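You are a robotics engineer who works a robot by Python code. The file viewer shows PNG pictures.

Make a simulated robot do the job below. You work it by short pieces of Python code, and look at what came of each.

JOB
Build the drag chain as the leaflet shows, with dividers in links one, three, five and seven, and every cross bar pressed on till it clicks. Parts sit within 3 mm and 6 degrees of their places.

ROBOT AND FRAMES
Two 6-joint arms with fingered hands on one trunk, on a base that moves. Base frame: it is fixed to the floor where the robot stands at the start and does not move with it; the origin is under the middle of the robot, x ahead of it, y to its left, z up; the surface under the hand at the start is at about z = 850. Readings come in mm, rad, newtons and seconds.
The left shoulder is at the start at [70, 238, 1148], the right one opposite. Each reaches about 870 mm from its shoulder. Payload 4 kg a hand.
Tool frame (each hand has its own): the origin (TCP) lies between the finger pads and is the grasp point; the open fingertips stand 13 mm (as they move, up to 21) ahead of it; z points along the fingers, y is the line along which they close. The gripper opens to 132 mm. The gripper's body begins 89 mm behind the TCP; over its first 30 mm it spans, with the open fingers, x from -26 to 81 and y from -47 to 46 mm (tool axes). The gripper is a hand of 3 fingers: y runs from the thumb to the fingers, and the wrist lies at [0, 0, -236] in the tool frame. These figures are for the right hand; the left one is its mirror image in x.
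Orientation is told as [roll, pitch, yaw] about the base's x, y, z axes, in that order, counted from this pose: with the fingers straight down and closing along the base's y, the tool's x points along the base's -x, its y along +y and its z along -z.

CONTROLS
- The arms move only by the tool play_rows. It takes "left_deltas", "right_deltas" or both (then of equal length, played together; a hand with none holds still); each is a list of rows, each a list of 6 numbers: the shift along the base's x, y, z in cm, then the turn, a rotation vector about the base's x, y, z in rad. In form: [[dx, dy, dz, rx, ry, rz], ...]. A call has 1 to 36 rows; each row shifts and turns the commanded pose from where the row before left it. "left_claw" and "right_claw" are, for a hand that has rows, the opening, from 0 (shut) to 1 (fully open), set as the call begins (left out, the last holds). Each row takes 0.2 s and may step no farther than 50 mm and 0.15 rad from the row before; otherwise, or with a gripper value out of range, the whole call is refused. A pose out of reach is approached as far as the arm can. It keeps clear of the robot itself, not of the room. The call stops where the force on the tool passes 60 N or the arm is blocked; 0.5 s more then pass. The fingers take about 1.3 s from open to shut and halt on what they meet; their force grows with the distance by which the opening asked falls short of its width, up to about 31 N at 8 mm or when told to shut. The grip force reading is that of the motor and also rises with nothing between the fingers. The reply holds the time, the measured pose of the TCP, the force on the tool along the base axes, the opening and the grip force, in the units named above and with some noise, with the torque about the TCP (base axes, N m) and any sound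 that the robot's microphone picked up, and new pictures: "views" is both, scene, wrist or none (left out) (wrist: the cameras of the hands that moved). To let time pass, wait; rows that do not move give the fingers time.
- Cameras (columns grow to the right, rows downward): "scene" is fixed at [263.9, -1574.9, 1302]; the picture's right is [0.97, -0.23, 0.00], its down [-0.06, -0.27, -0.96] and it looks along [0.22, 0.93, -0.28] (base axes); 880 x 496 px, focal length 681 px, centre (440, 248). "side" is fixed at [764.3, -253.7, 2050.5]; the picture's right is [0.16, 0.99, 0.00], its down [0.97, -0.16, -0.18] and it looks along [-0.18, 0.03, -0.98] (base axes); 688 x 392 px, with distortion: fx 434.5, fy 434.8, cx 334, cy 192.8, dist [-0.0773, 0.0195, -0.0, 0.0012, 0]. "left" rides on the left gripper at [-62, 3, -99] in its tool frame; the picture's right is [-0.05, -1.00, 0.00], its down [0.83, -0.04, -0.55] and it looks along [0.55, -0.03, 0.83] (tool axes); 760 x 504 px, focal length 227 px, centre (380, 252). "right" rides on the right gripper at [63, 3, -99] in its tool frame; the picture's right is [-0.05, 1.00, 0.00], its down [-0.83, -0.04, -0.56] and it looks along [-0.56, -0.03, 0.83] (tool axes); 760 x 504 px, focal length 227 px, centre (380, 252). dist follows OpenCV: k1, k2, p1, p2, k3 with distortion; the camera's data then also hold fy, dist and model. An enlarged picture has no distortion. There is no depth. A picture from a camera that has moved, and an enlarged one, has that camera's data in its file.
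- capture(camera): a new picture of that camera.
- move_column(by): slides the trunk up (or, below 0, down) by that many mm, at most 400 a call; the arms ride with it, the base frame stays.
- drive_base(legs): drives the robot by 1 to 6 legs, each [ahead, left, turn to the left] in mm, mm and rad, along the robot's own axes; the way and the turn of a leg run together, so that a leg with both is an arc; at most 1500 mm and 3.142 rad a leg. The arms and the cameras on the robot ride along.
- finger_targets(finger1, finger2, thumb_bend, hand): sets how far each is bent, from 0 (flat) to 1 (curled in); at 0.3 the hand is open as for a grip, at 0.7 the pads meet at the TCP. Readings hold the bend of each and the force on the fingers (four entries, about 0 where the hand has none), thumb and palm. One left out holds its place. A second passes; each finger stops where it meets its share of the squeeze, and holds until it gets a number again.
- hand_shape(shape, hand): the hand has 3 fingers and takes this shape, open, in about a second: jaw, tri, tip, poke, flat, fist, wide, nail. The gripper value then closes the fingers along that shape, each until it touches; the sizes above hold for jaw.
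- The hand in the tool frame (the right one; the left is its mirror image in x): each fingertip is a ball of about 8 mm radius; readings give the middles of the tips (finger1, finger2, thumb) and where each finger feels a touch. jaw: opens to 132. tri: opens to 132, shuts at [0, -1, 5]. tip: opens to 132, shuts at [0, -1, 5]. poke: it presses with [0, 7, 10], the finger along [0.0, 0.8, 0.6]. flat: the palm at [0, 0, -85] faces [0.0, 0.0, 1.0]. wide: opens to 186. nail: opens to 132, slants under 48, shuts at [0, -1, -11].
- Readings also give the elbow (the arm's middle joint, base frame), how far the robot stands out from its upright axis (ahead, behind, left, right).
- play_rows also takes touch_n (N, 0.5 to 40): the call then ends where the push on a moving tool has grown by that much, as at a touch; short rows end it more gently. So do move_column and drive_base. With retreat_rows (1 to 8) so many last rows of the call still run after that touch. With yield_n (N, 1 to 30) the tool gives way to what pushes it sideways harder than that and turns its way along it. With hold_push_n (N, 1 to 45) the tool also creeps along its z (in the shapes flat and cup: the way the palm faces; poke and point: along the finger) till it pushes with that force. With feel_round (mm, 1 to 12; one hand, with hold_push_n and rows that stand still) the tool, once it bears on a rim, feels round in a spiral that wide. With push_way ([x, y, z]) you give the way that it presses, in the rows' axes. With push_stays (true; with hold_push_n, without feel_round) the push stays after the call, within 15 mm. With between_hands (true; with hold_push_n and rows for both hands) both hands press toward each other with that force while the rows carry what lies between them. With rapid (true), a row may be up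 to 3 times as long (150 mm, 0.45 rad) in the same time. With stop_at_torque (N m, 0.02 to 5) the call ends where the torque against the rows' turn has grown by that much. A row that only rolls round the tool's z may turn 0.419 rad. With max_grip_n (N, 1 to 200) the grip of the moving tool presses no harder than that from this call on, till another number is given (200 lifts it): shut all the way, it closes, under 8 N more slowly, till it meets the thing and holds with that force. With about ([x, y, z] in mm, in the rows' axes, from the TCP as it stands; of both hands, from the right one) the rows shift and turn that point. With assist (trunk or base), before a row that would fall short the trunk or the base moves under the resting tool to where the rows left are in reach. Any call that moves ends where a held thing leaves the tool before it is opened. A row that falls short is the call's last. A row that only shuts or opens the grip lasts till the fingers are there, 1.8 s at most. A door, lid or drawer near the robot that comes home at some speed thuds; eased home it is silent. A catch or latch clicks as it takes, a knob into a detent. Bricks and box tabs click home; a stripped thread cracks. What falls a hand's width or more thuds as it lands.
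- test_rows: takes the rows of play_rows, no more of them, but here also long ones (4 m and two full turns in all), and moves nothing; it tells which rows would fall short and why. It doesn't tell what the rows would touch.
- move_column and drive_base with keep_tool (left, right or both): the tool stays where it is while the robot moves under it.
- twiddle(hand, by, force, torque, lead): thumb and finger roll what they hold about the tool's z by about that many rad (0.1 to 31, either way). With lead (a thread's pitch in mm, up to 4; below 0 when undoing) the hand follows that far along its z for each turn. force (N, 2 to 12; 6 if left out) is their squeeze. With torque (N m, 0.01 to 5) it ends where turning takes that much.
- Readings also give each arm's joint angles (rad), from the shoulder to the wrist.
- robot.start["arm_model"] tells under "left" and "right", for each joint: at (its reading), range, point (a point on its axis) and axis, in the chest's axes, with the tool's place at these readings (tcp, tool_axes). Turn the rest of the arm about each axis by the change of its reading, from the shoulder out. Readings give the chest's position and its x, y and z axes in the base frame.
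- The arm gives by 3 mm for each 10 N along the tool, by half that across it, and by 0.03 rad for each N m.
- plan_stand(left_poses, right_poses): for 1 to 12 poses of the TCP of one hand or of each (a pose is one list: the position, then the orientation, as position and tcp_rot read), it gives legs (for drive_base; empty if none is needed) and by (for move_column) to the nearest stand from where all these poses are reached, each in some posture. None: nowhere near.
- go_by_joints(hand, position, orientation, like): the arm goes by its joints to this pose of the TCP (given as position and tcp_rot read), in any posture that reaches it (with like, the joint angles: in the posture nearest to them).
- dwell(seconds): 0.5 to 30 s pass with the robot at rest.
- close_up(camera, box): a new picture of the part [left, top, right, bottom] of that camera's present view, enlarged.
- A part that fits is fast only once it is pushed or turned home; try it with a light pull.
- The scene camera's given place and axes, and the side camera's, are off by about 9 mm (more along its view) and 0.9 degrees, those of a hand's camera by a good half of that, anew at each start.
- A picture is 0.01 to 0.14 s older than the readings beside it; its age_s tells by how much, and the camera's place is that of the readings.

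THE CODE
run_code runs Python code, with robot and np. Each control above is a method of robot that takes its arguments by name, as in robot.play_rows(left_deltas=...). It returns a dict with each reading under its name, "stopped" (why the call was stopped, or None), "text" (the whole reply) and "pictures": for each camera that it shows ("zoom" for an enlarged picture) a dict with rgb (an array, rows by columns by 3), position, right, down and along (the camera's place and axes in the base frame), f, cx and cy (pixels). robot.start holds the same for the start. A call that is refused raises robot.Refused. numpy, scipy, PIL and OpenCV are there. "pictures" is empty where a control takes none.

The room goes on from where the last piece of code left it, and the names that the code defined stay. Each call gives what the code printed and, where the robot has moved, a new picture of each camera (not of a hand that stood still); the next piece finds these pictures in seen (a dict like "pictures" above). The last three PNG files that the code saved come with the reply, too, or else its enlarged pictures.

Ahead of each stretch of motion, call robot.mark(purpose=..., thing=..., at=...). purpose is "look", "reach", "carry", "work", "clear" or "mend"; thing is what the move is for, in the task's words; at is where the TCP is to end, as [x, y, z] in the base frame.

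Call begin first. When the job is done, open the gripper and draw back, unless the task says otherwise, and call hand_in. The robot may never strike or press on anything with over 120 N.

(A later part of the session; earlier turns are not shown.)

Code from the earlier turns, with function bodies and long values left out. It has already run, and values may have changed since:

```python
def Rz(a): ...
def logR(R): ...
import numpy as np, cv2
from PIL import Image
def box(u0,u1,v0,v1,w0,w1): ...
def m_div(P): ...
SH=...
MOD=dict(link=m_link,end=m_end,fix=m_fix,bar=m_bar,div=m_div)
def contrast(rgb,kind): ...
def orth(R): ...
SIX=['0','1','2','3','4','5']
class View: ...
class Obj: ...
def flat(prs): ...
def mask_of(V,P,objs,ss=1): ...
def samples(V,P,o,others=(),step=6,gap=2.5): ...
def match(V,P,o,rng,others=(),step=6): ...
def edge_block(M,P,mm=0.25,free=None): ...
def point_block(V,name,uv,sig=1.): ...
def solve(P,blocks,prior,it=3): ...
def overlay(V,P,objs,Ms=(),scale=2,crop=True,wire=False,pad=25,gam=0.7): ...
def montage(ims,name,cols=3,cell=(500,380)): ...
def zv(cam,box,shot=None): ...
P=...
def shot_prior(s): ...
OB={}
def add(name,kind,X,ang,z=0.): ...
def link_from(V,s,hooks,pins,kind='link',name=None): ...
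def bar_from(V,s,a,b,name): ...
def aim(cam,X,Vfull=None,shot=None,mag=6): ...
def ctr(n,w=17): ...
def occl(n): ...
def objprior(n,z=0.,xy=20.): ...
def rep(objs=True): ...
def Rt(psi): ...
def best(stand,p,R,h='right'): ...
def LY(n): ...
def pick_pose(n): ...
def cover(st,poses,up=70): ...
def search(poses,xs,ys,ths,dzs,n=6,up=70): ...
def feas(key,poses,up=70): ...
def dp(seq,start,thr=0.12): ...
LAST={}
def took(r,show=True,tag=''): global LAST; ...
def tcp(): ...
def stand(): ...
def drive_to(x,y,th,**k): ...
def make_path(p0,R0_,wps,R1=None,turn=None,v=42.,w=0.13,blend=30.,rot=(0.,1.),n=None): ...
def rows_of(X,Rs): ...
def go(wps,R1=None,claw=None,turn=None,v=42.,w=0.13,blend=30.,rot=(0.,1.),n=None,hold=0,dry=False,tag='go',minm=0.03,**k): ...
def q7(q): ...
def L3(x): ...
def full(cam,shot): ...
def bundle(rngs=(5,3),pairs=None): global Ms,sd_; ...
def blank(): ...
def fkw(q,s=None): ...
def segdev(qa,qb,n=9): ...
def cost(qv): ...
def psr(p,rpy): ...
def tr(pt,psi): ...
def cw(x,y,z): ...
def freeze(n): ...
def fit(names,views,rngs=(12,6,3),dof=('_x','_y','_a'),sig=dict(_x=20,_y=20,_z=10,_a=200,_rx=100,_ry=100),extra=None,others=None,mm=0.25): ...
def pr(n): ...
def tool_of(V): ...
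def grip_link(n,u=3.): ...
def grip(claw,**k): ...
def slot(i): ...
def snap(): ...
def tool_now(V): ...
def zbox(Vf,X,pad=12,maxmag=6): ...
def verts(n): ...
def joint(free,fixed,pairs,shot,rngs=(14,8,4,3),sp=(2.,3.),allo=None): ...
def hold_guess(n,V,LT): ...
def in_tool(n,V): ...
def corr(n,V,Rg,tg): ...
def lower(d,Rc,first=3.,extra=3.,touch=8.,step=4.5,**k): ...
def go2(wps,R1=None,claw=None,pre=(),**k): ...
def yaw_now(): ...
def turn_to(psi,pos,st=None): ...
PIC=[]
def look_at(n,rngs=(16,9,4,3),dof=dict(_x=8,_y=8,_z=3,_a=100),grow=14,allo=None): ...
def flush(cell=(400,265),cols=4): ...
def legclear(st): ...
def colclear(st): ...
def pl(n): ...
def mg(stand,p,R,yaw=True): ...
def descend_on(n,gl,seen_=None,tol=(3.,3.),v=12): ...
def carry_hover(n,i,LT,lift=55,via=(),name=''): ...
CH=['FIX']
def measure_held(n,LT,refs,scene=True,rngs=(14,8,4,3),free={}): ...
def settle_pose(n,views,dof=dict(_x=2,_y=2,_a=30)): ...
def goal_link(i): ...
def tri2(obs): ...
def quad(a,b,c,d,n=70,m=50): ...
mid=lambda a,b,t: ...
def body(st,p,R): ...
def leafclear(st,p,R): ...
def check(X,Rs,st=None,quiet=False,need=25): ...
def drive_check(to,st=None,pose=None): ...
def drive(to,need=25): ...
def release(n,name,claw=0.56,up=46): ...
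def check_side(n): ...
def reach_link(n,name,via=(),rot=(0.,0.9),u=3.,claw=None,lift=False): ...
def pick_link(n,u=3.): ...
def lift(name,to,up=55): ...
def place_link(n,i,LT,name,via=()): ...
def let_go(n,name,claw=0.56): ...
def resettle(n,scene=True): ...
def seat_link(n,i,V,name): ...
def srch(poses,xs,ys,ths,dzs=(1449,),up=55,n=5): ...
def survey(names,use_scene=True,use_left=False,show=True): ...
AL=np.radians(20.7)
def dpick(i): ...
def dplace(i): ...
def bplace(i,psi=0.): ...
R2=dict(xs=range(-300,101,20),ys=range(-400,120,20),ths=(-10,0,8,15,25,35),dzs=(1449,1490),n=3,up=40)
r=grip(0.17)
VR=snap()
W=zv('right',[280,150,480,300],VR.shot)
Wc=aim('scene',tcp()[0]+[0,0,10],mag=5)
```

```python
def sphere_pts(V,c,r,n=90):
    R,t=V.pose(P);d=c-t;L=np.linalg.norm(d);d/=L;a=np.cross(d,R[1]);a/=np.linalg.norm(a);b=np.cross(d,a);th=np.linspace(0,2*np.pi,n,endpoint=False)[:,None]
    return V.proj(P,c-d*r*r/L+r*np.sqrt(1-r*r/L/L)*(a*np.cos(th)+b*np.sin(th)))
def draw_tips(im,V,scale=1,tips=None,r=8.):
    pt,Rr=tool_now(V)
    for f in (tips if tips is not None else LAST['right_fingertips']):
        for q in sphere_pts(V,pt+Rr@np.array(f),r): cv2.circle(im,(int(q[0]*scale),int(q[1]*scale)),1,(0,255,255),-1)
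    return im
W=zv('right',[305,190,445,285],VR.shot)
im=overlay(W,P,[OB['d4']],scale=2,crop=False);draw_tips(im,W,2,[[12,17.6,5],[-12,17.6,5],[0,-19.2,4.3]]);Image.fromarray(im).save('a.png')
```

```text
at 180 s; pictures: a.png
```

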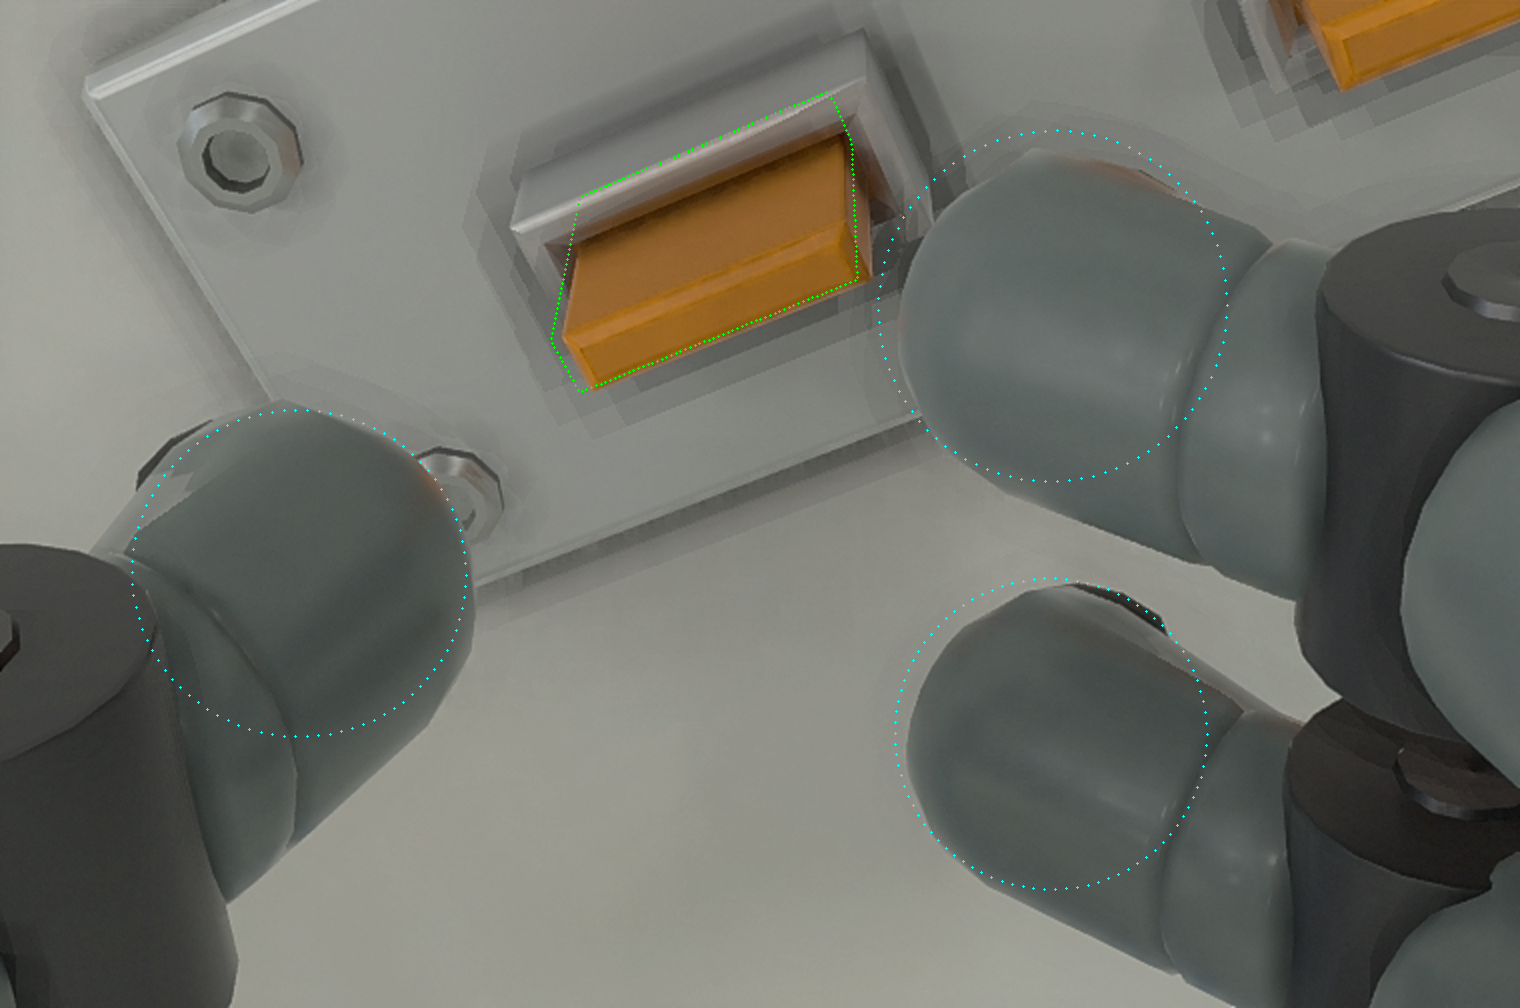

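```python
AL=np.radians(21.3)
# divider in the tool: u along the pinch line (toward the finger), w up
DT_R=np.array([[np.sin(AL),np.cos(AL),0],[np.cos(AL),-np.sin(AL),0],[0,0,-1.]]).T
if np.linalg.det(DT_R)<0: DT_R[:,1]*=-1
DT_t=np.array([6.2,0.,0.2+21.7])
def fingers(**k): 
    r=took(robot.finger_targets(hand='right',**k),tag='fingers');print('   tips',r['right_fingertips'],r['right_bend'],r['right_finger forces']);return r
INH=['d1','d2','d3','d4']
def see_div(n,rngs=(10,6,3)):
    V=snap();oth=[m for m in INH if m!=n];k=dict(P)
    # start the shot at the mean of camera and arm readings
    pt,Rr=tool_now(V);e=V.R@(tcp()[0]-pt)*0.5;pri={V.shot+'_%d'%i:((e[i],0.6) if i<3 else (0.,1.2)) for i in range(6)}
    for a,b in pri.items(): P[a]=b[0]
    pri.update({n+'_x':(P[n+'_x'],1.),n+'_y':(P[n+'_y'],1.),n+'_a':(P[n+'_a'],30.),n+'_rx':(0.,10.)})
    for m in oth: pri.update({m+'_x':(P[m+'_x'],.3),m+'_y':(P[m+'_y'],.3)})
    pairs=[(zbox(V,verts(m),pad=25),[m]) for m in [n]+[m for m in oth if 60<V.proj(P,ctr(m))[0]<700 and 40<V.proj(P,ctr(m))[1]<460]]
    for rng in rngs:
        Ms=[match(W,P,OB[ms[0]],rng,occl(ms[0]),step=5) for W,ms in pairs];Ms=[m for m in Ms if m];B=[edge_block(M,P,0.15) for M in Ms];solve(P,B,pri,3)
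    print('  fit',' '.join('%s %d/%d %.2f'%(M['o'].name,len(M['i']),M['N'],np.median(abs(b[0](P))*M['sig']*M['mmpx'])) for b,M in zip(B,Ms)),'moved',np.array([P[n+d]-k[n+d] for d in('_x','_y','_a')]),'shot',np.array([P[V.shot+'_'+i] for i in SIX]))
    assert Ms[0]['o'].name==n and len(Ms[0]['i'])>0.35*Ms[0]['N']
    W=pairs[0][0];PIC.append(draw_tips(overlay(W,P,[OB[n]],scale=1,crop=False),W))
    Rl,tl=OB[n].pose(P);pt,Rr=tool_now(V)
    for a in k:
        if a[0]=='d': P[a]=k[a]
    P[n+'_rx']=0.
    return Rl,tl,pt,Rr
def div_err(Rl,tl,pt,Rr):
    """where the pinch point is, in the divider's axes (along, across, up), and the yaw error"""
    c=np.array([0,0,17.2]);e=Rl.T@(pt+Rr@(DT_t+DT_R@c)-(tl+Rl@c));ux=Rr@DT_R[:,0]
    return e,np.arctan2(np.cross(Rl[:,0],ux)[2],Rl[:,0]@ux)
def descend_div(n):
    Rl,tl,pt,Rr=see_div(n);a=np.arctan2(Rl[1,0],Rl[0,0]);Rg=Rz(a)@DT_R.T;c=np.array([0,0,17.2]);d=tl+Rl@c-Rg@(DT_t+DT_R@c)-pt;print('  shift',d,logR(Rg@Rr.T))
    lower(d,Rg@Rr.T,first=8,extra=0,touch=4.,step=5)
    e,ya=div_err(*see_div(n));print('  pinch error',e,np.degrees(ya));return e
try:
    fingers(finger1=0.633,finger2=0.3,thumb_bend=0.632)
    e=descend_div('d4')
    Wc=aim('scene',ctr('d4')+[0,0,10]);PIC.append(overlay(Wc,P,[OB['d4']],scale=2,pad=80))
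finally: flush(cell=(530,400))
```

```text
fingers t 181.5 pos [430.8, -646.5, 907.6] rot [-0.002, -0.007, -0.365] F [0.4, 0.1, -0.3] w 26.7 g 0.0  
   tips [[11.5, 19.4, 4.3], [-11.8, 66.4, 5.8], [0.3, -19.3, 4.4]] [0.63, 0.34, 0.63] [0.0, 0.0, 0.1, 0.1, 0.0, 0.1]
  fit d4 44/44 0.01 d1 90/90 0.05 d2 65/65 0.03 d3 45/45 0.02 moved [-0.06  0.27 -7.65] shot [-0.57 -0.17  0.65  0.34  0.2  -0.15]
  shift [  5.12  -1.56 -29.78] [ 0.    0.01 -0.01]
lower t 183.3 pos [436.6, -647.6, 876.5] rot [0.001, 0.005, -0.372] F [0.1, -0.1, -0.3] w 26.5 g 0.1  
  fit d4 54/56 0.01 d1 108/108 0.04 d2 95/95 0.03 d3 54/63 0.02 moved [-0.01  0.45 -7.  ] shot [-0.    0.35  1.33  0.32  0.3  -0.22]
  pinch error [ 0.77  0.54 -1.19] 0.24777561114801544
at 183 s; pictures: scene, right, side, a.png
```

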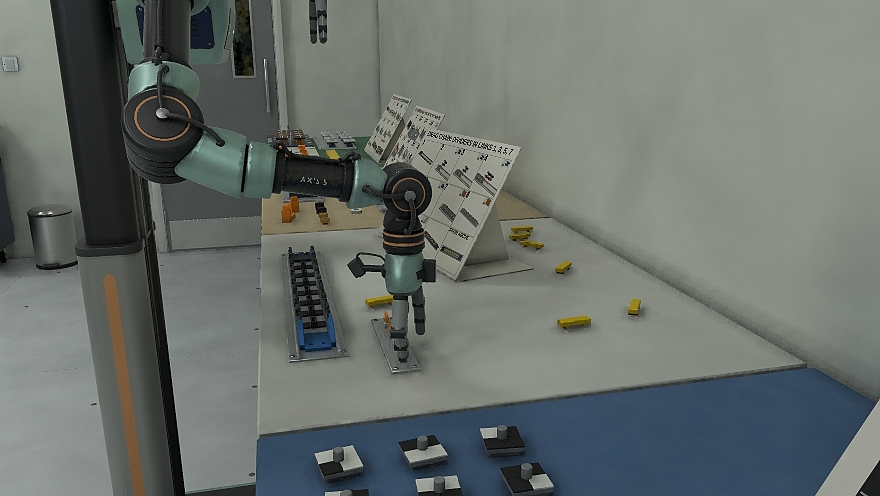

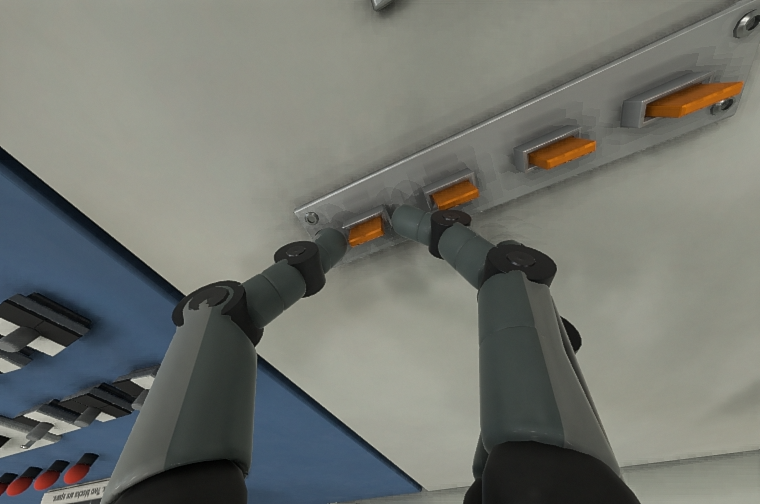

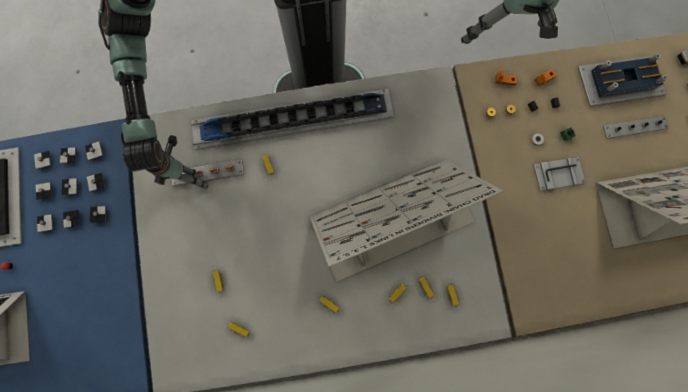

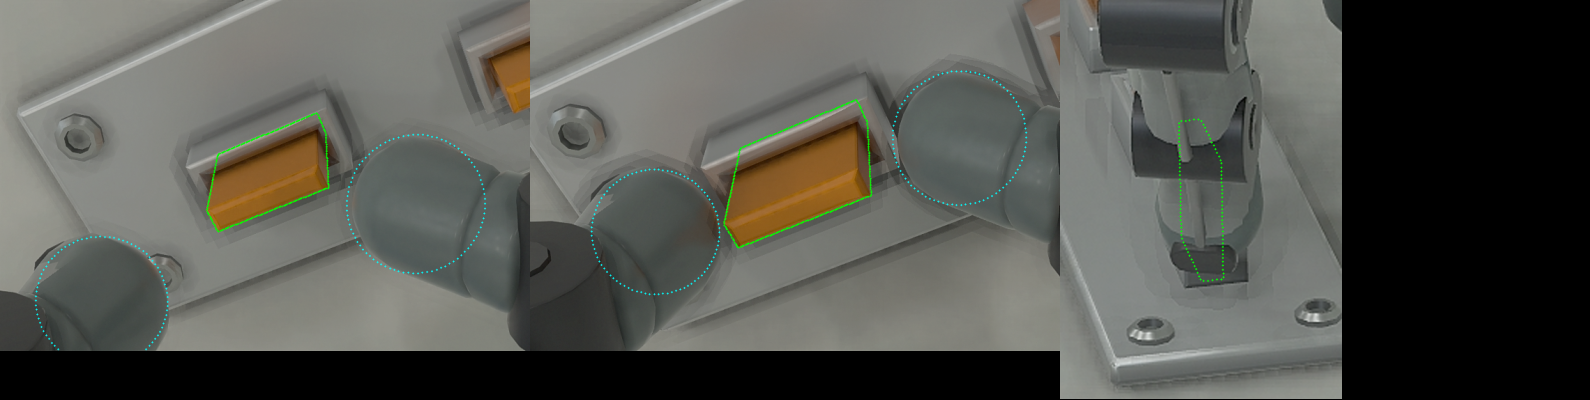

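```python
def nudge(d,w=(0,0,0),**k): return took(robot.play_rows(right_deltas=[[float(x) for x in np.r_[np.array(d)/10,w]]],**k),tag='trim')
def held_div(n,LT,V=None):
    V=V or snap();hold_guess(n,V,LT);W=zbox(V,verts(n),pad=25)
    pri={n+d:(P[n+d],s) for d,s in dict(_x=1.5,_y=1.5,_z=0.5,_a=60,_rx=80,_ry=60).items()}
    for rng in (12,7,3):
        M=match(W,P,OB[n],rng,(),step=4);b=edge_block(M,P,0.12);sd=solve(P,[b],pri,3)
    print('  held fit %d/%d %.2f'%(len(M['i']),M['N'],np.median(abs(b[0](P))*M['sig']*M['mmpx'])),{k[2:]:float(round(v,2)) for k,v in sd.items()});pr(n)
    PIC.append(draw_tips(overlay(W,P,[OB[n]],scale=1,crop=False),W));return V,W,in_tool(n,V)
try:
    nudge([0.5,-0.7,1.2])
    r=fingers(finger1=0.667,thumb_bend=0.664)
    e,ya=div_err(*see_div('d4'));print('  pinch error',e,np.degrees(ya))
    ff=r['right_finger forces'];assert ff[0]>2 and ff[4]>2
    robot.mark(purpose='carry',thing='divider for link one',at=L3(dplace(1)[0]))
    p,R=tcp();r=go2([p+[0,0,48]],v=14);print(r['right_finger forces'])
    freeze('d4');INH.remove('d4')
    V,W,LTd=held_div('d4',(DT_R,DT_t+DT_R@[0,0,0]-[0,0,e[2]]*np.array([0,0,-1])));print(LTd[1],np.degrees(logR(DT_R.T@LTd[0])))
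    Wc=aim('scene',ctr('d4',10));PIC.append(overlay(Wc,P,[OB['d4']],scale=2,pad=80))
finally: flush(cell=(530,400))
```

```text
trim t 183.7 pos [435.6, -647.7, 879.2] rot [0.003, 0.005, -0.372] F [-0.1, -0.8, 0.5] w 26.5 g 0.1  
fingers t 185.0 pos [435.6, -647.6, 879.3] rot [0.003, 0.005, -0.372] F [0.6, 0.5, -1.0] w 17.3 g 1.5  
   tips [[11.9, 13.7, 5.5], [-12.1, 74.3, 6.4], [0.2, -15.8, 3.3]] [0.66, 0.3, 0.66] [1.9, 0.1, 0.0, 0.0, 1.9, 0.1]
  fit d4 47/54 0.01 d1 107/107 0.05 d2 95/95 0.04 d3 62/62 0.02 moved [ 0.15  0.99 41.4 ] shot [ 1.06 -0.41 -0.15  0.3   0.32 -0.74]
  pinch error [-0.93  0.25  0.57] -2.567204254909891
Traceback (most recent call last):
  File "code65", line 13, in <module>
    ff=r['right_finger forces'];assert ff[0]>2 and ff[4]>2
                                       ^^^^^^^^^^^^^^^^^^^
AssertionError
at 185 s; pictures: scene, right, side, a.png
```

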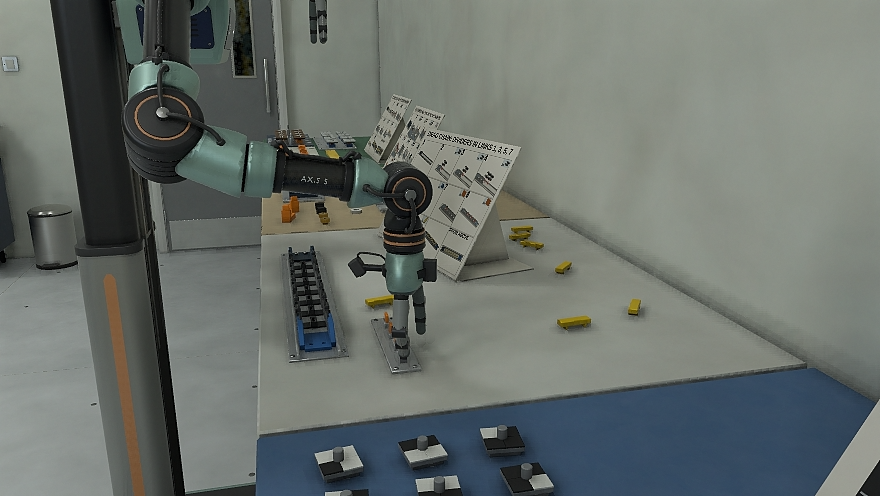

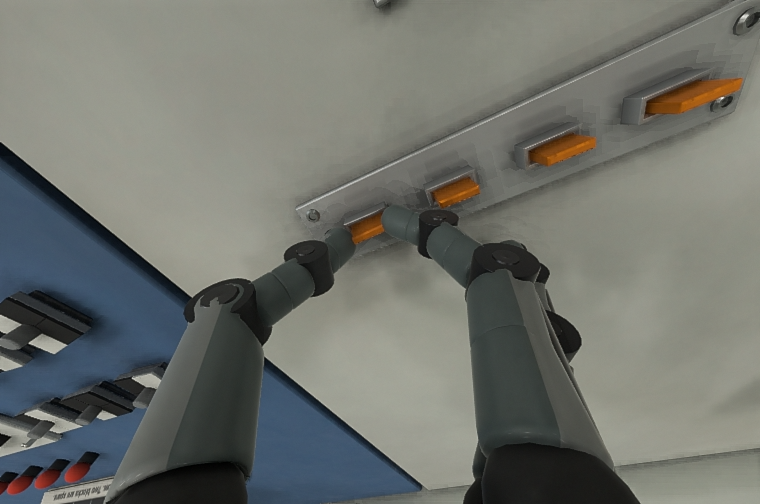

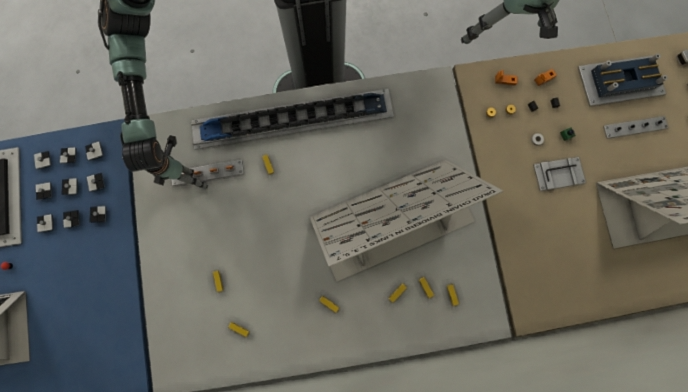

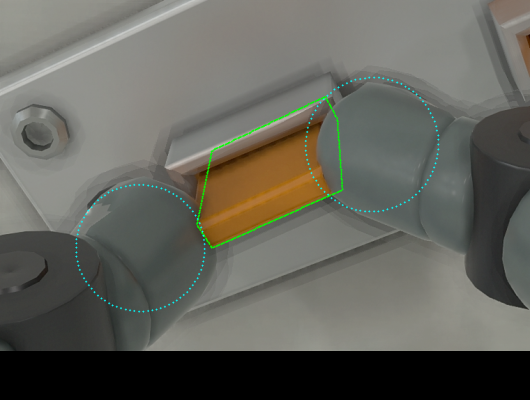

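```python
try:
    r=fingers(finger1=0.678,thumb_bend=0.670)
    e,ya=div_err(*see_div('d4'));print('  pinch error',e,np.degrees(ya))
    ff=r['right_finger forces'];assert ff[0]>2 and ff[4]>2 and abs(np.degrees(ya))<8
    robot.mark(purpose='carry',thing='divider for link one',at=L3(dplace(1)[0]))
    p,R=tcp();r=go2([p+[0,0,48]],v=14);print(r['right_finger forces'])
    freeze('d4');INH.remove('d4')
    V,W,LTd=held_div('d4',(DT_R,DT_t+np.array([0,0,e[2]])));print(LTd[1],np.degrees(logR(DT_R.T@LTd[0])))
    Wc=aim('scene',ctr('d4',10));PIC.append(overlay(Wc,P,[OB['d4']],scale=2,pad=80))
finally: flush(cell=(530,400))
```

```text
fingers t 185.9 pos [435.3, -648.2, 879.1] rot [0.003, 0.005, -0.372] F [0.0, -0.6, 3.2] w 15.4 g 7.0  
   tips [[11.7, 13.3, 7.8], [-12.1, 74.3, 6.4], [0.0, -13.6, 4.8]] [0.66, 0.3, 0.68] [6.6, 0.1, 0.0, 0.0, 7.4, 0.0]
  fit d4 38/55 0.02 d1 107/107 0.05 d2 95/95 0.04 d3 62/62 0.02 moved [ 0.45 -0.39 53.04] shot [-0.41  0.12  0.07  0.39  0.17 -0.81]
  pinch error [0.74 0.29 0.94] -3.232437714899394
go(m0.56) t 187.2 pos [435.2, -648.1, 928.0] rot [0.001, 0.003, -0.372] F [-0.5, -0.4, -0.5] w 15.5 g 6.4  
[6.2, 0.0, 0.1, 0.0, 6.2, 0.1]
  held fit 108/162 0.02 {'_x': 0.21, '_y': 0.16, '_z': 0.44, '_a': 5.94, '_rx': 3.6, '_ry': 8.36}
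d4 x 430.72 y -646.78 z 51.15 yaw 94.58 rx -1.31 ry 0.98
[ 5.18 -0.73 22.92] [-1.45  1.21  4.62]
at 187 s; pictures: scene, right, side, a.png
```

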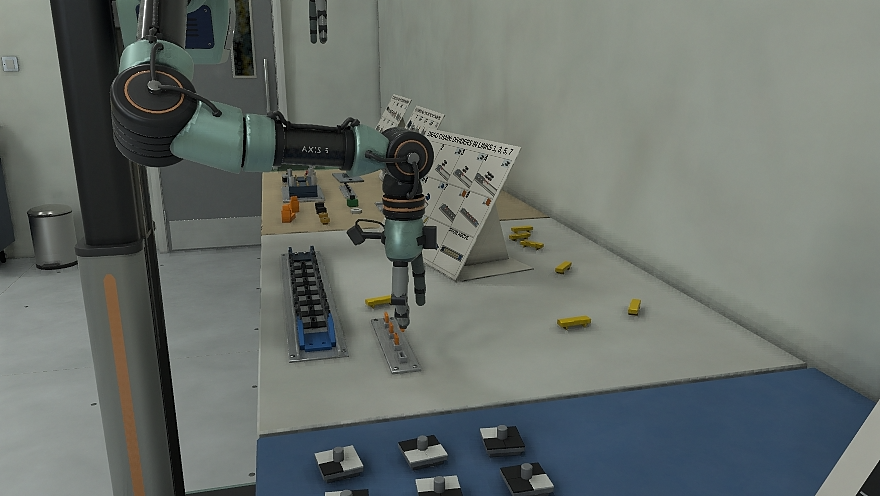

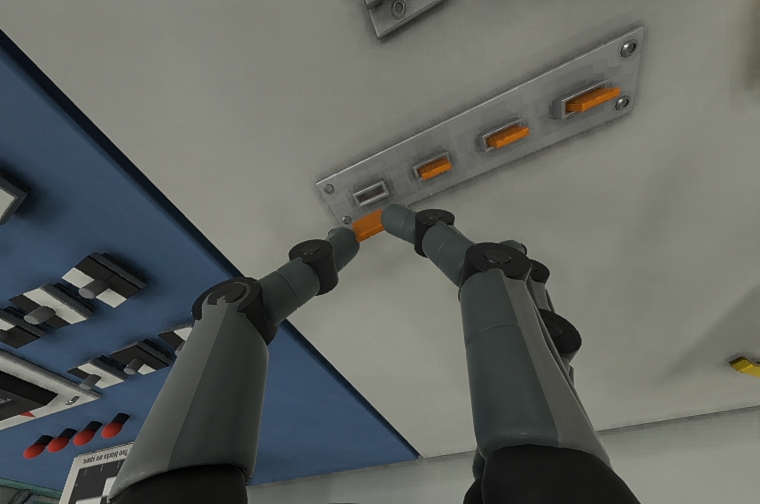

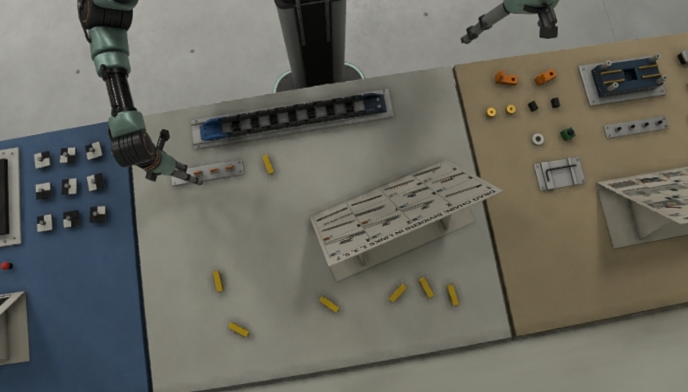

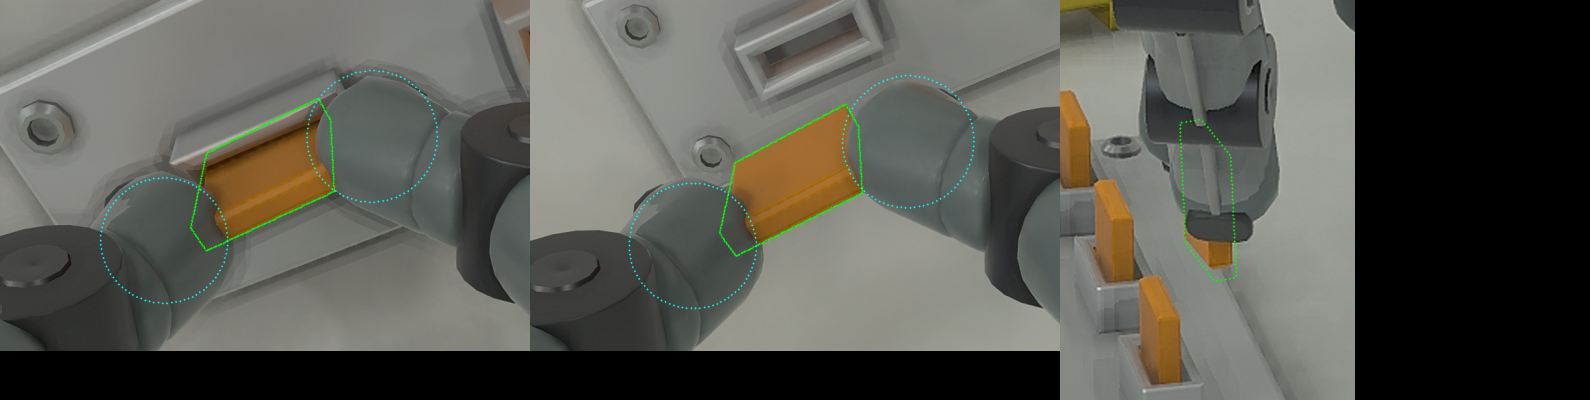

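```python
def div_goal(i):
    R,t=OB[CH[i]].pose(P);return Rz(np.arctan2(R[1,0],R[0,0])),t+[0,0,2.7]
def carry_div(n,i,LT,name,lift=False,up=14):
    Rg,tg=div_goal(i);Rtool=Rg@LT[0].T;g=tg-Rtool@LT[1];hv=g+[0,0,up];p,R=tcp();zc=P['zt']+76
    robot.mark(purpose='carry',thing=name,at=L3(g))
    w=([np.r_[p[:2],zc+4]] if lift else [])+[np.r_[hv[:2],zc],hv]
    return go2(w,Rtool,v=30,w=0.13,blend=([12] if lift else [])+[10],rot=(0.2 if lift else 0,0.75),hold=1)
def measure_div(n,i,LT,scene=True):
    V=snap();L=CH[i];hold_guess(n,V,LT);Wl=zbox(V,verts(L));Wd=zbox(V,verts(n),pad=25)
    nb=[CH[j] for j in(i-1,i+1)];W3=zbox(V,np.vstack([verts(m) for m in nb]),pad=4)
    pri={V.shot+'_%d'%k:(0.,2. if k<3 else 2.) for k in range(6)}
    pri.update({m+d:(P[m+d],s) for m in nb if m!='FIX' for d,s in dict(_x=.4,_y=.5,_a=5).items()})
    for rng in (12,7,3):
        Ms=[match(W,P,OB[m],rng,[OB[o] for o in CH if o!=m],step=6) for W,m in [(Wl,L)]+[(W3,m) for m in nb]];Ms=[m for m in Ms if m];B=[edge_block(M,P,0.2) for M in Ms];solve(P,B,pri,3)
    print('  fit',' '.join('%s %d/%d %.2f'%(M['o'].name,len(M['i']),M['N'],np.median(abs(b[0](P))*M['sig']*M['mmpx'])) for b,M in zip(B,Ms)),'shot',np.array([P[V.shot+'_'+k] for k in SIX]))
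    hold_guess(n,V,LT);pri={n+d:(P[n+d],s) for d,s in dict(_x=1.5,_y=1.5,_z=0.7,_a=60,_rx=80,_ry=60).items()}
    Wc=aim('scene',ctr(n,5))
    for k,rng in enumerate((10,5,12,7,3)):
        Ms=[match(Wd,P,OB[n],min(rng,10 if k<2 else 3),(),step=4)]
        if scene and k>=2:
            M=match(Wc,P,OB[n],rng,(),step=2)
            if M:
                Lc=local('div',P);w=(Lc[M['i']]*(1-M['t'])+Lc[M['j']]*M['t'])[:,2];ok=(w<2.0)
                if ok.sum()>=3: Ms.append({a:(b[ok] if a in('i','j','t','n','tg') else b) for a,b in M.items()})
        B=[edge_block(M,P,0.12) for M in Ms];sd=solve(P,B,pri,3)
        if k in(1,4): pr(n)
    print('  fit',' '.join('%s %d/%d %.2f'%(M['V'].cam,len(M['i']),M['N'],np.median(abs(b[0](P))*M['sig']*M['mmpx'])) for b,M in zip(B,Ms)),'goal',div_goal(i)[1]-[0,0,P['zt']])
    PIC.append(overlay(Wl,P,[OB[L],OB[n]],scale=1,crop=False));PIC.append(overlay(Wc,P,[OB[n],OB[L]],scale=3,pad=20))
    return V
try:
    robot.mark(purpose='carry',thing='divider for link one',at=L3(dplace(1)[0]))
    drive((-250,-255,np.radians(35)))
    survey(CH[1:])
    r=carry_div('d4',1,LTd,'divider for link one');print(r['right_finger forces'])
    VR=measure_div('d4',1,LTd)
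finally: flush(cell=(760,504))
```

```text
drive clearances (leaflet, legs, column) [273. 112. 203.] hand ends at [ 297. -419.  928.]
drive t 190.0 pos [296.7, -417.5, 927.2] rot [0.005, 0.004, 0.241] F [0.7, -0.5, -0.5] w 15.4 g 6.0  
  stand [-252.4  -257.1     0.61 1449.3 ] [-251.6, -257.6, 0.614]
   1 LA off place [0.26 0.14 0.15] moved [0.01 0.07]
   2 LB off place [-0.03  0.01 -0.26] moved [0.1 0. ]
   3 LG off place [-0.55 -0.55 -0.42] moved [ 0.02 -0.06]
   4 LD off place [-0.42 -0.41 -0.22] moved [0.   0.07]
   5 LF off place [-0.46  0.18 -0.51] moved [-0.04  0.11]
   6 LC off place [ 0.37  0.85 -0.03] moved [ 0.11 -0.49]
   7 LE off place [ 0.73  1.09 -0.06] moved [0.05 0.14]
   8 END off place [0.74 1.53 0.09] moved [0.11 0.44]
go(m0.21) t 193.2 pos [320.1, -141.4, 896.5] rot [0.007, 0.029, -0.45] F [-0.6, -0.1, 0.4] w 15.1 g 5.8  
[6.1, 0.1, 0.0, 0.0, 6.1, 0.1]
  fit LA 103/200 0.11 FIX 184/207 0.19 LB 74/110 0.58 shot [-1.24  0.62  0.38  1.75 -5.28 -1.61]
d4 x 315.05 y -140.25 z 21.55 yaw 90.15 rx -0.30 ry -0.34
d4 x 314.47 y -139.92 z 22.86 yaw 89.94 rx -0.64 ry -0.15
  fit right 104/161 0.03 scene 14/79 0.21 goal [ 313.03 -141.57    6.88]
at 193 s; pictures: scene, right, left, side, a.png
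```

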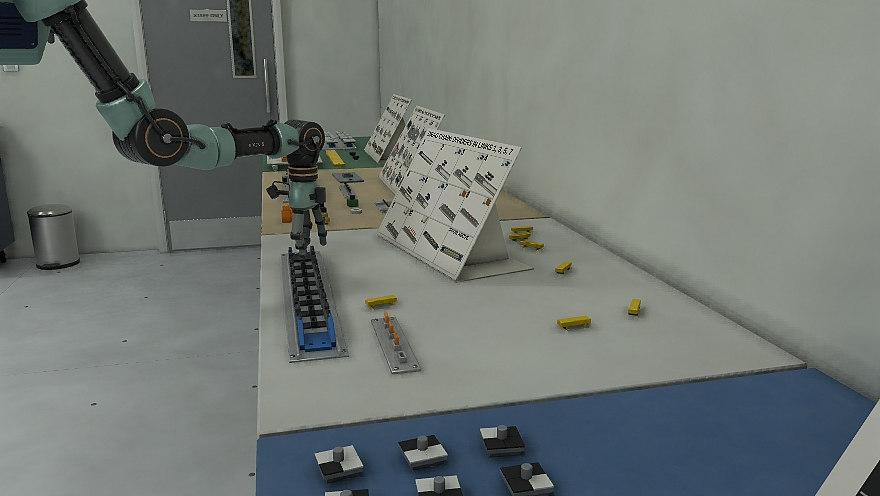

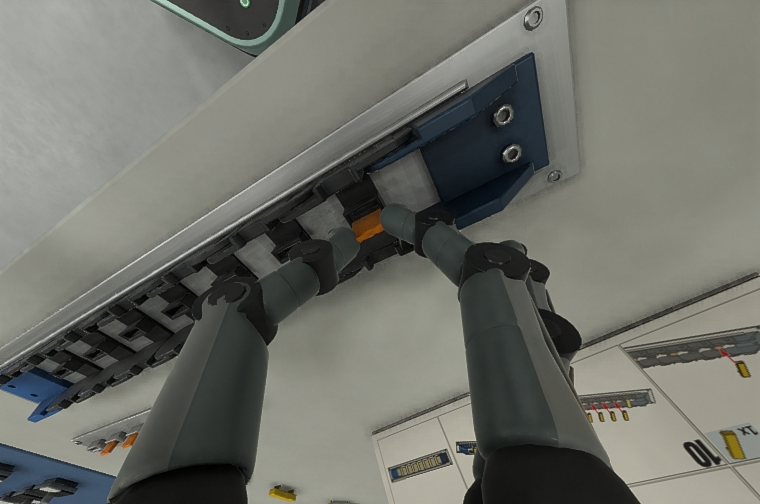

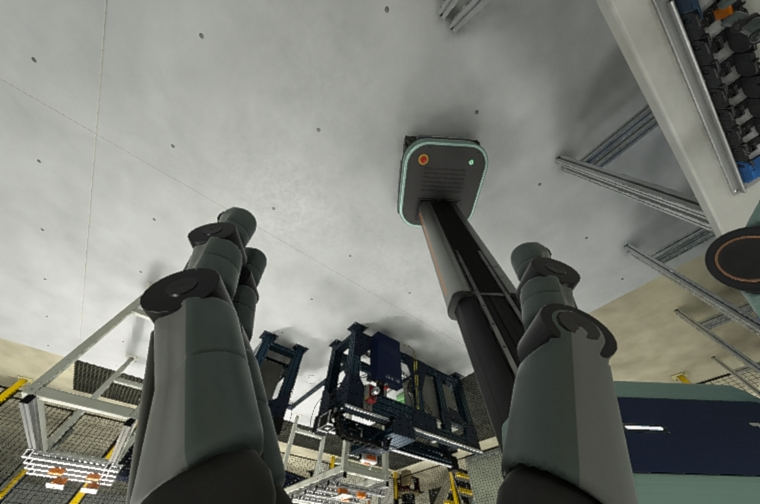

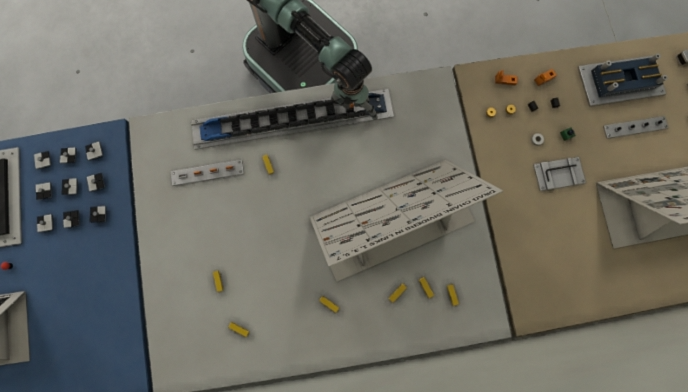

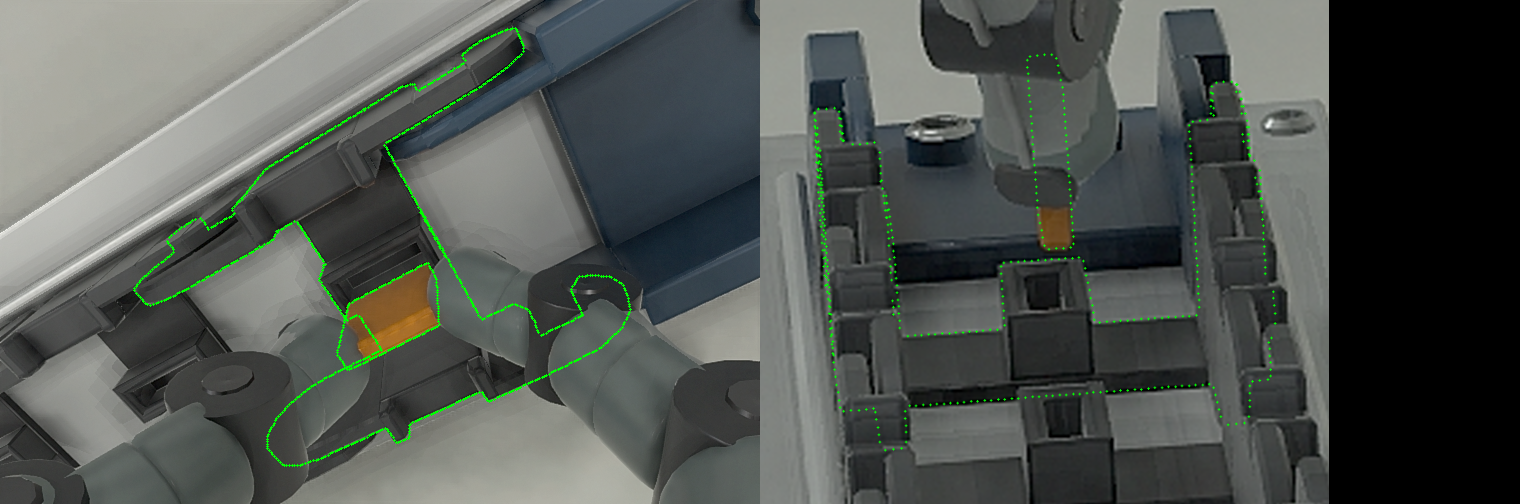

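```python
FMASK=None
PINCH_POLY=[[(322,222),(364,226),(364,264),(338,298),(278,348),(258,504),(100,504),(186,288),(248,262),(286,236)],[(376,200),(457,202),(474,233),(548,242),(588,330),(664,504),(468,504),(453,282),(408,257),(376,237)]]
def mask_view(W,polys):
    m=np.zeros(W.rgb.shape[:2],np.uint8)
    for p in polys: cv2.fillPoly(m,[np.round((np.array(p,float)-[380,252])/227.1*W.f+[W.cx,W.cy]).astype(np.int32)],1)
    W.bad=m;return W
import inspect
def shot_on_chain(V,i,polys,rngs=(12,7,3)):
    L=CH[i];Wl=mask_view(zbox(V,verts(L)),polys);nb=[CH[j] for j in(i-1,i+1)];W3=mask_view(zbox(V,np.vstack([verts(m) for m in nb]),pad=4),polys)
    pri={V.shot+'_%d'%k:(0.,2. if k<3 else 2.) for k in range(6)}
    pri.update({m+d:(P[m+d],s) for m in nb if m!='FIX' for d,s in dict(_x=.4,_y=.5,_a=5).items()});keep={k:P[k] for k in pri if k in P}
    for rng in rngs:
        Ms=[match(W,P,OB[m],rng,[OB[o] for o in CH if o!=m],step=6) for W,m in [(Wl,L)]+[(W3,m) for m in nb]];Ms=[m for m in Ms if m];B=[edge_block(M,P,0.2) for M in Ms];solve(P,B,pri,3)
    print('  fit',' '.join('%s %d/%d %.2f'%(M['o'].name,len(M['i']),M['N'],np.median(abs(b[0](P))*M['sig']*M['mmpx'])) for b,M in zip(B,Ms)),'shot',np.array([P[V.shot+'_'+k] for k in SIX]))
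    P.update({k:v for k,v in keep.items() if not k.startswith(V.shot)});return Wl
def measure_div(n,i,LT,scene=True):
    V=snap();L=CH[i];Wl=shot_on_chain(V,i,PINCH_POLY)
    hold_guess(n,V,LT);Wd=zbox(V,verts(n),pad=25);pri={n+d:(P[n+d],s) for d,s in dict(_x=1.5,_y=1.5,_z=0.7,_a=60,_rx=80,_ry=60).items()}
    Wc=aim('scene',ctr(n,5))
    for k,rng in enumerate((10,5,12,7,3)):
        Ms=[match(Wd,P,OB[n],min(rng,10 if k<2 else 3),(),step=4)]
        if scene and k>=2:
            M=match(Wc,P,OB[n],rng,(),step=2)
            if M:
                Lc=local('div',P);w=(Lc[M['i']]*(1-M['t'])+Lc[M['j']]*M['t'])[:,2];ok=(w<2.0)
                if ok.sum()>=3: Ms.append({a:(b[ok] if a in('i','j','t','n','tg') else b) for a,b in M.items()})
        B=[edge_block(M,P,0.12) for M in Ms];sd=solve(P,B,pri,3)
        if k in(1,4): pr(n)
    print('  fit',' '.join('%s %d/%d %.2f'%(M['V'].cam,len(M['i']),M['N'],np.median(abs(b[0](P))*M['sig']*M['mmpx'])) for b,M in zip(B,Ms)),'goal',div_goal(i)[1]-[0,0,P['zt']])
    PIC.append(overlay(Wl,P,[OB[L],OB[n]],scale=1,crop=False));PIC.append(overlay(Wc,P,[OB[n],OB[L]],scale=3,pad=20))
    return V
def insert_div(n,i,V,name):
    Rg,tg=div_goal(i);d,Rc=corr(n,V,Rg,tg);print('  corr',d,logR(Rc));assert np.linalg.norm(d[:2])<5 and -20<d[2]<-10
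    LT=in_tool(n,V);z0=tcp()[0][2];robot.mark(purpose='carry',thing=name,at=L3(tcp()[0]+d))
    r=lower(d,Rc,first=2.,extra=2.,touch=3.,step=2.5);print('  went down',z0-tcp()[0][2],'of',-d[2],r['right_finger forces'])
    V=snap();Wl=shot_on_chain(V,i,PINCH_POLY);hold_guess(n,V,LT);print('  off goal',OB[n].pose(P)[1]-tg)
    PIC.append(overlay(Wl,P,[OB[n]],scale=1,crop=False));return OB[n].pose(P)[1]-tg
try:
    VR=measure_div('d4',1,LTd);PIC.clear()
    e=insert_div('d4',1,VR,'divider for link one')
    Wc=aim('scene',ctr('d4',5));PIC.append(overlay(Wc,P,[OB['d4'],OB['LA']],scale=3,pad=20))
finally: flush(cell=(600,400))
```

```text
fit LA 86/199 0.06 FIX 178/208 0.12 LB 50/113 0.54 shot [-0.85  0.47 -0.02  3.47 -2.86 -0.28]
d4 x 314.95 y -140.08 z 21.93 yaw 90.15 rx -0.31 ry -0.16
d4 x 314.54 y -139.81 z 22.84 yaw 89.93 rx -0.51 ry 0.06
  fit right 105/161 0.03 scene 14/79 0.29 goal [ 313.03 -141.57    6.88]
  corr [ -1.5   -1.76 -16.02] [0.   0.01 0.  ]
lower t 195.7 pos [318.9, -142.4, 881.4] rot [0.006, 0.039, -0.45] F [-1.4, -0.1, 1.3] w 15.0 g 6.6 STOP:stopped in row 9 (right hand): the force on the tool changed by as much as was asked; the commanded pose now lies on the row's line, as far along as the tool got 
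  went down 15.100000000000023 of 16.02070712974671 [6.4, 0.1, 0.0, 0.1, 7.0, 0.0]
  fit LA 76/197 0.10 FIX 180/210 0.17 LB 54/112 0.60 shot [-1.64  1.4   0.39  2.53 -7.33 -2.57]
  off goal [ 0.6  -0.1   0.58]
at 196 s; pictures: scene, right, side, a.png
```

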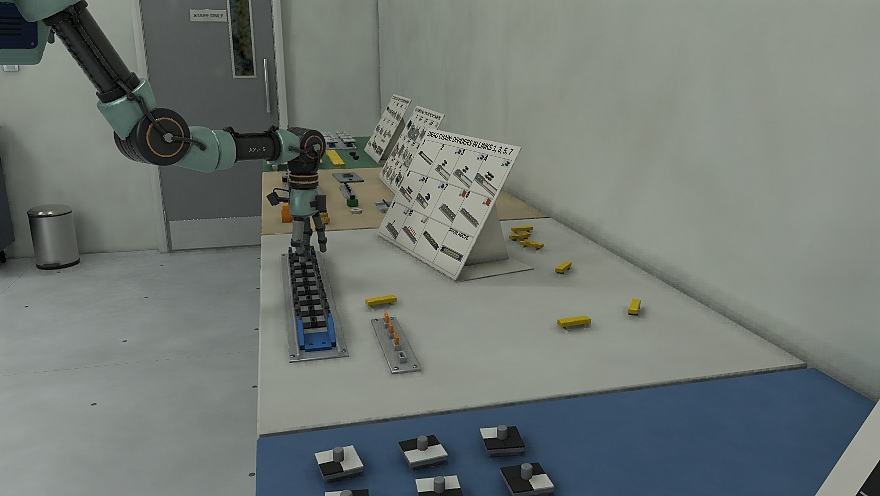

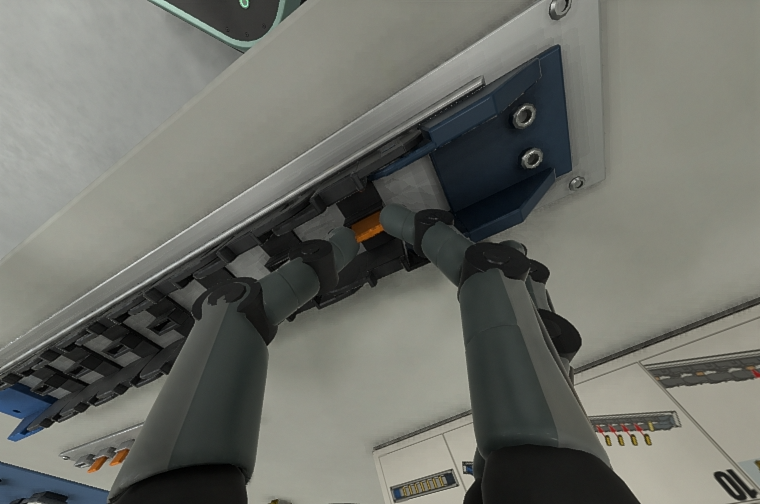

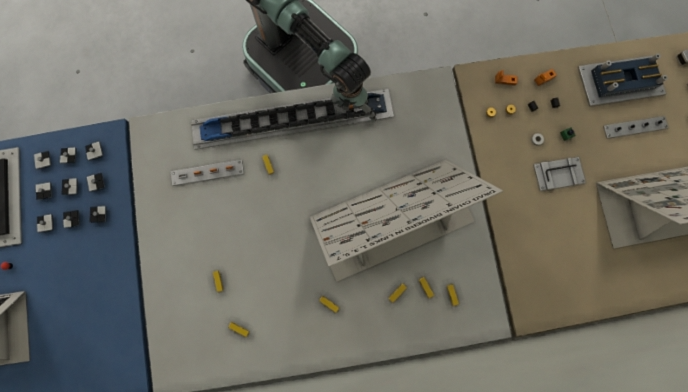

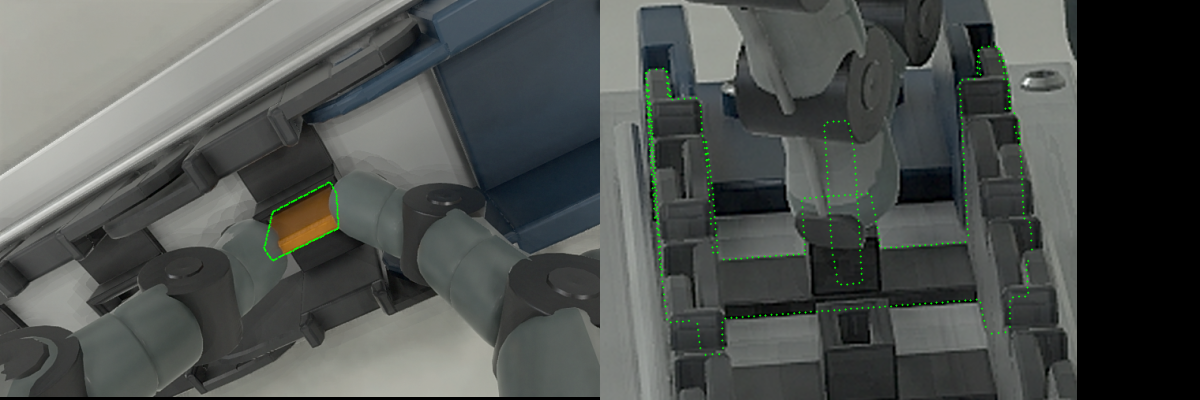

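```python
AL=np.radians(23.3)
DT_R=np.array([[np.sin(AL),np.cos(AL),0],[np.cos(AL),-np.sin(AL),0],[0,0,-1.]]).T
DT_t=np.array([6.0,-0.3,0.5+21.7]);print(np.linalg.det(DT_R))
MOD['lsock']=lambda P:[box(-12,12,-5.4,5.4,0,9.2)];SH['lsock']=[]
def check_div(n,i):
    Rg,tg=div_goal(i);OB[n].set(P,Rg,tg);Wc=aim('scene',ctr(n,12));Ws=aim('side',ctr(n,12))
    pri={n+d:(P[n+d],s) for d,s in dict(_x=1.,_y=1.,_z=2.,_a=30,_rx=40).items()}
    for rng in (8,4,3):
        Ms=[match(W,P,OB[n],rng,[Obj(n,'lsock')],step=3) for W in(Wc,Ws)];Ms=[m for m in Ms if m];B=[edge_block(M,P,0.15) for M in Ms];solve(P,B,pri,3)
    top=OB[n].world(P,np.array([0,0,P['dh']]))-tg-[0,0,P['dh']];print('  divider',i,'top off by',top,'lean %.1f'%np.degrees(P[n+'_rx']/1e3),[(M['V'].cam,len(M['i'])) for M in Ms])
    PIC.append(overlay(Wc,P,[OB[n]],scale=4,pad=40));return top
def reach_div(n,name):
    Rl,tl=OB[n].pose(P);Rg=Rz(P[n+'_a']*1e-3)@DT_R.T;g=tl-Rg@DT_t;hv=g+[0,0,22];p,R=tcp();zc=P['zt']+68
    robot.mark(purpose='reach',thing=name,at=L3(g))
    return go2([np.r_[p[:2],zc+4],np.r_[hv[:2],zc],hv],Rg,v=35,blend=[12,10],rot=(0.25,0.85),hold=1)
def open_pinch(name):
    robot.mark(purpose='clear',thing=name,at=L3(tcp()[0]+[0,0,40]));fingers(finger1=0.633,thumb_bend=0.630)
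try:
    open_pinch('divider in link one')
    reach_div('d3','divider for link three')
    check_div('d4',1);survey(CH[1:4])
finally: flush(cell=(600,400))
```

```text
1.0
fingers t 196.8 pos [318.8, -142.4, 880.9] rot [0.004, 0.037, -0.45] F [1.1, 1.0, 0.5] w 27.5 g 0.1  
   tips [[11.9, 19.0, 5.5], [-12.1, 74.3, 6.4], [-0.1, -21.2, 4.3]] [0.63, 0.3, 0.63] [0.0, 0.0, 0.0, 0.1, 0.0, 0.0]
go(m0.22) t 202.1 pos [436.7, -602.8, 901.8] rot [0.001, 0.009, -0.41] F [1.3, 0.1, -0.3] w 26.6 g 0.1  
  divider 1 top off by [-0.05  0.08 -0.75] lean 0.9 [('scene', 21), ('side', 13)]
   1 LA off place [ 0.4   0.07 -0.31] moved [ 0.14 -0.07]
   2 LB off place [-0.34  0.02  0.05] moved [ 0.16 -0.38]
   3 LG off place [-0.62 -0.6   0.  ] moved [-0.06 -0.05]
at 202 s; pictures: scene, right, side, a.png
```

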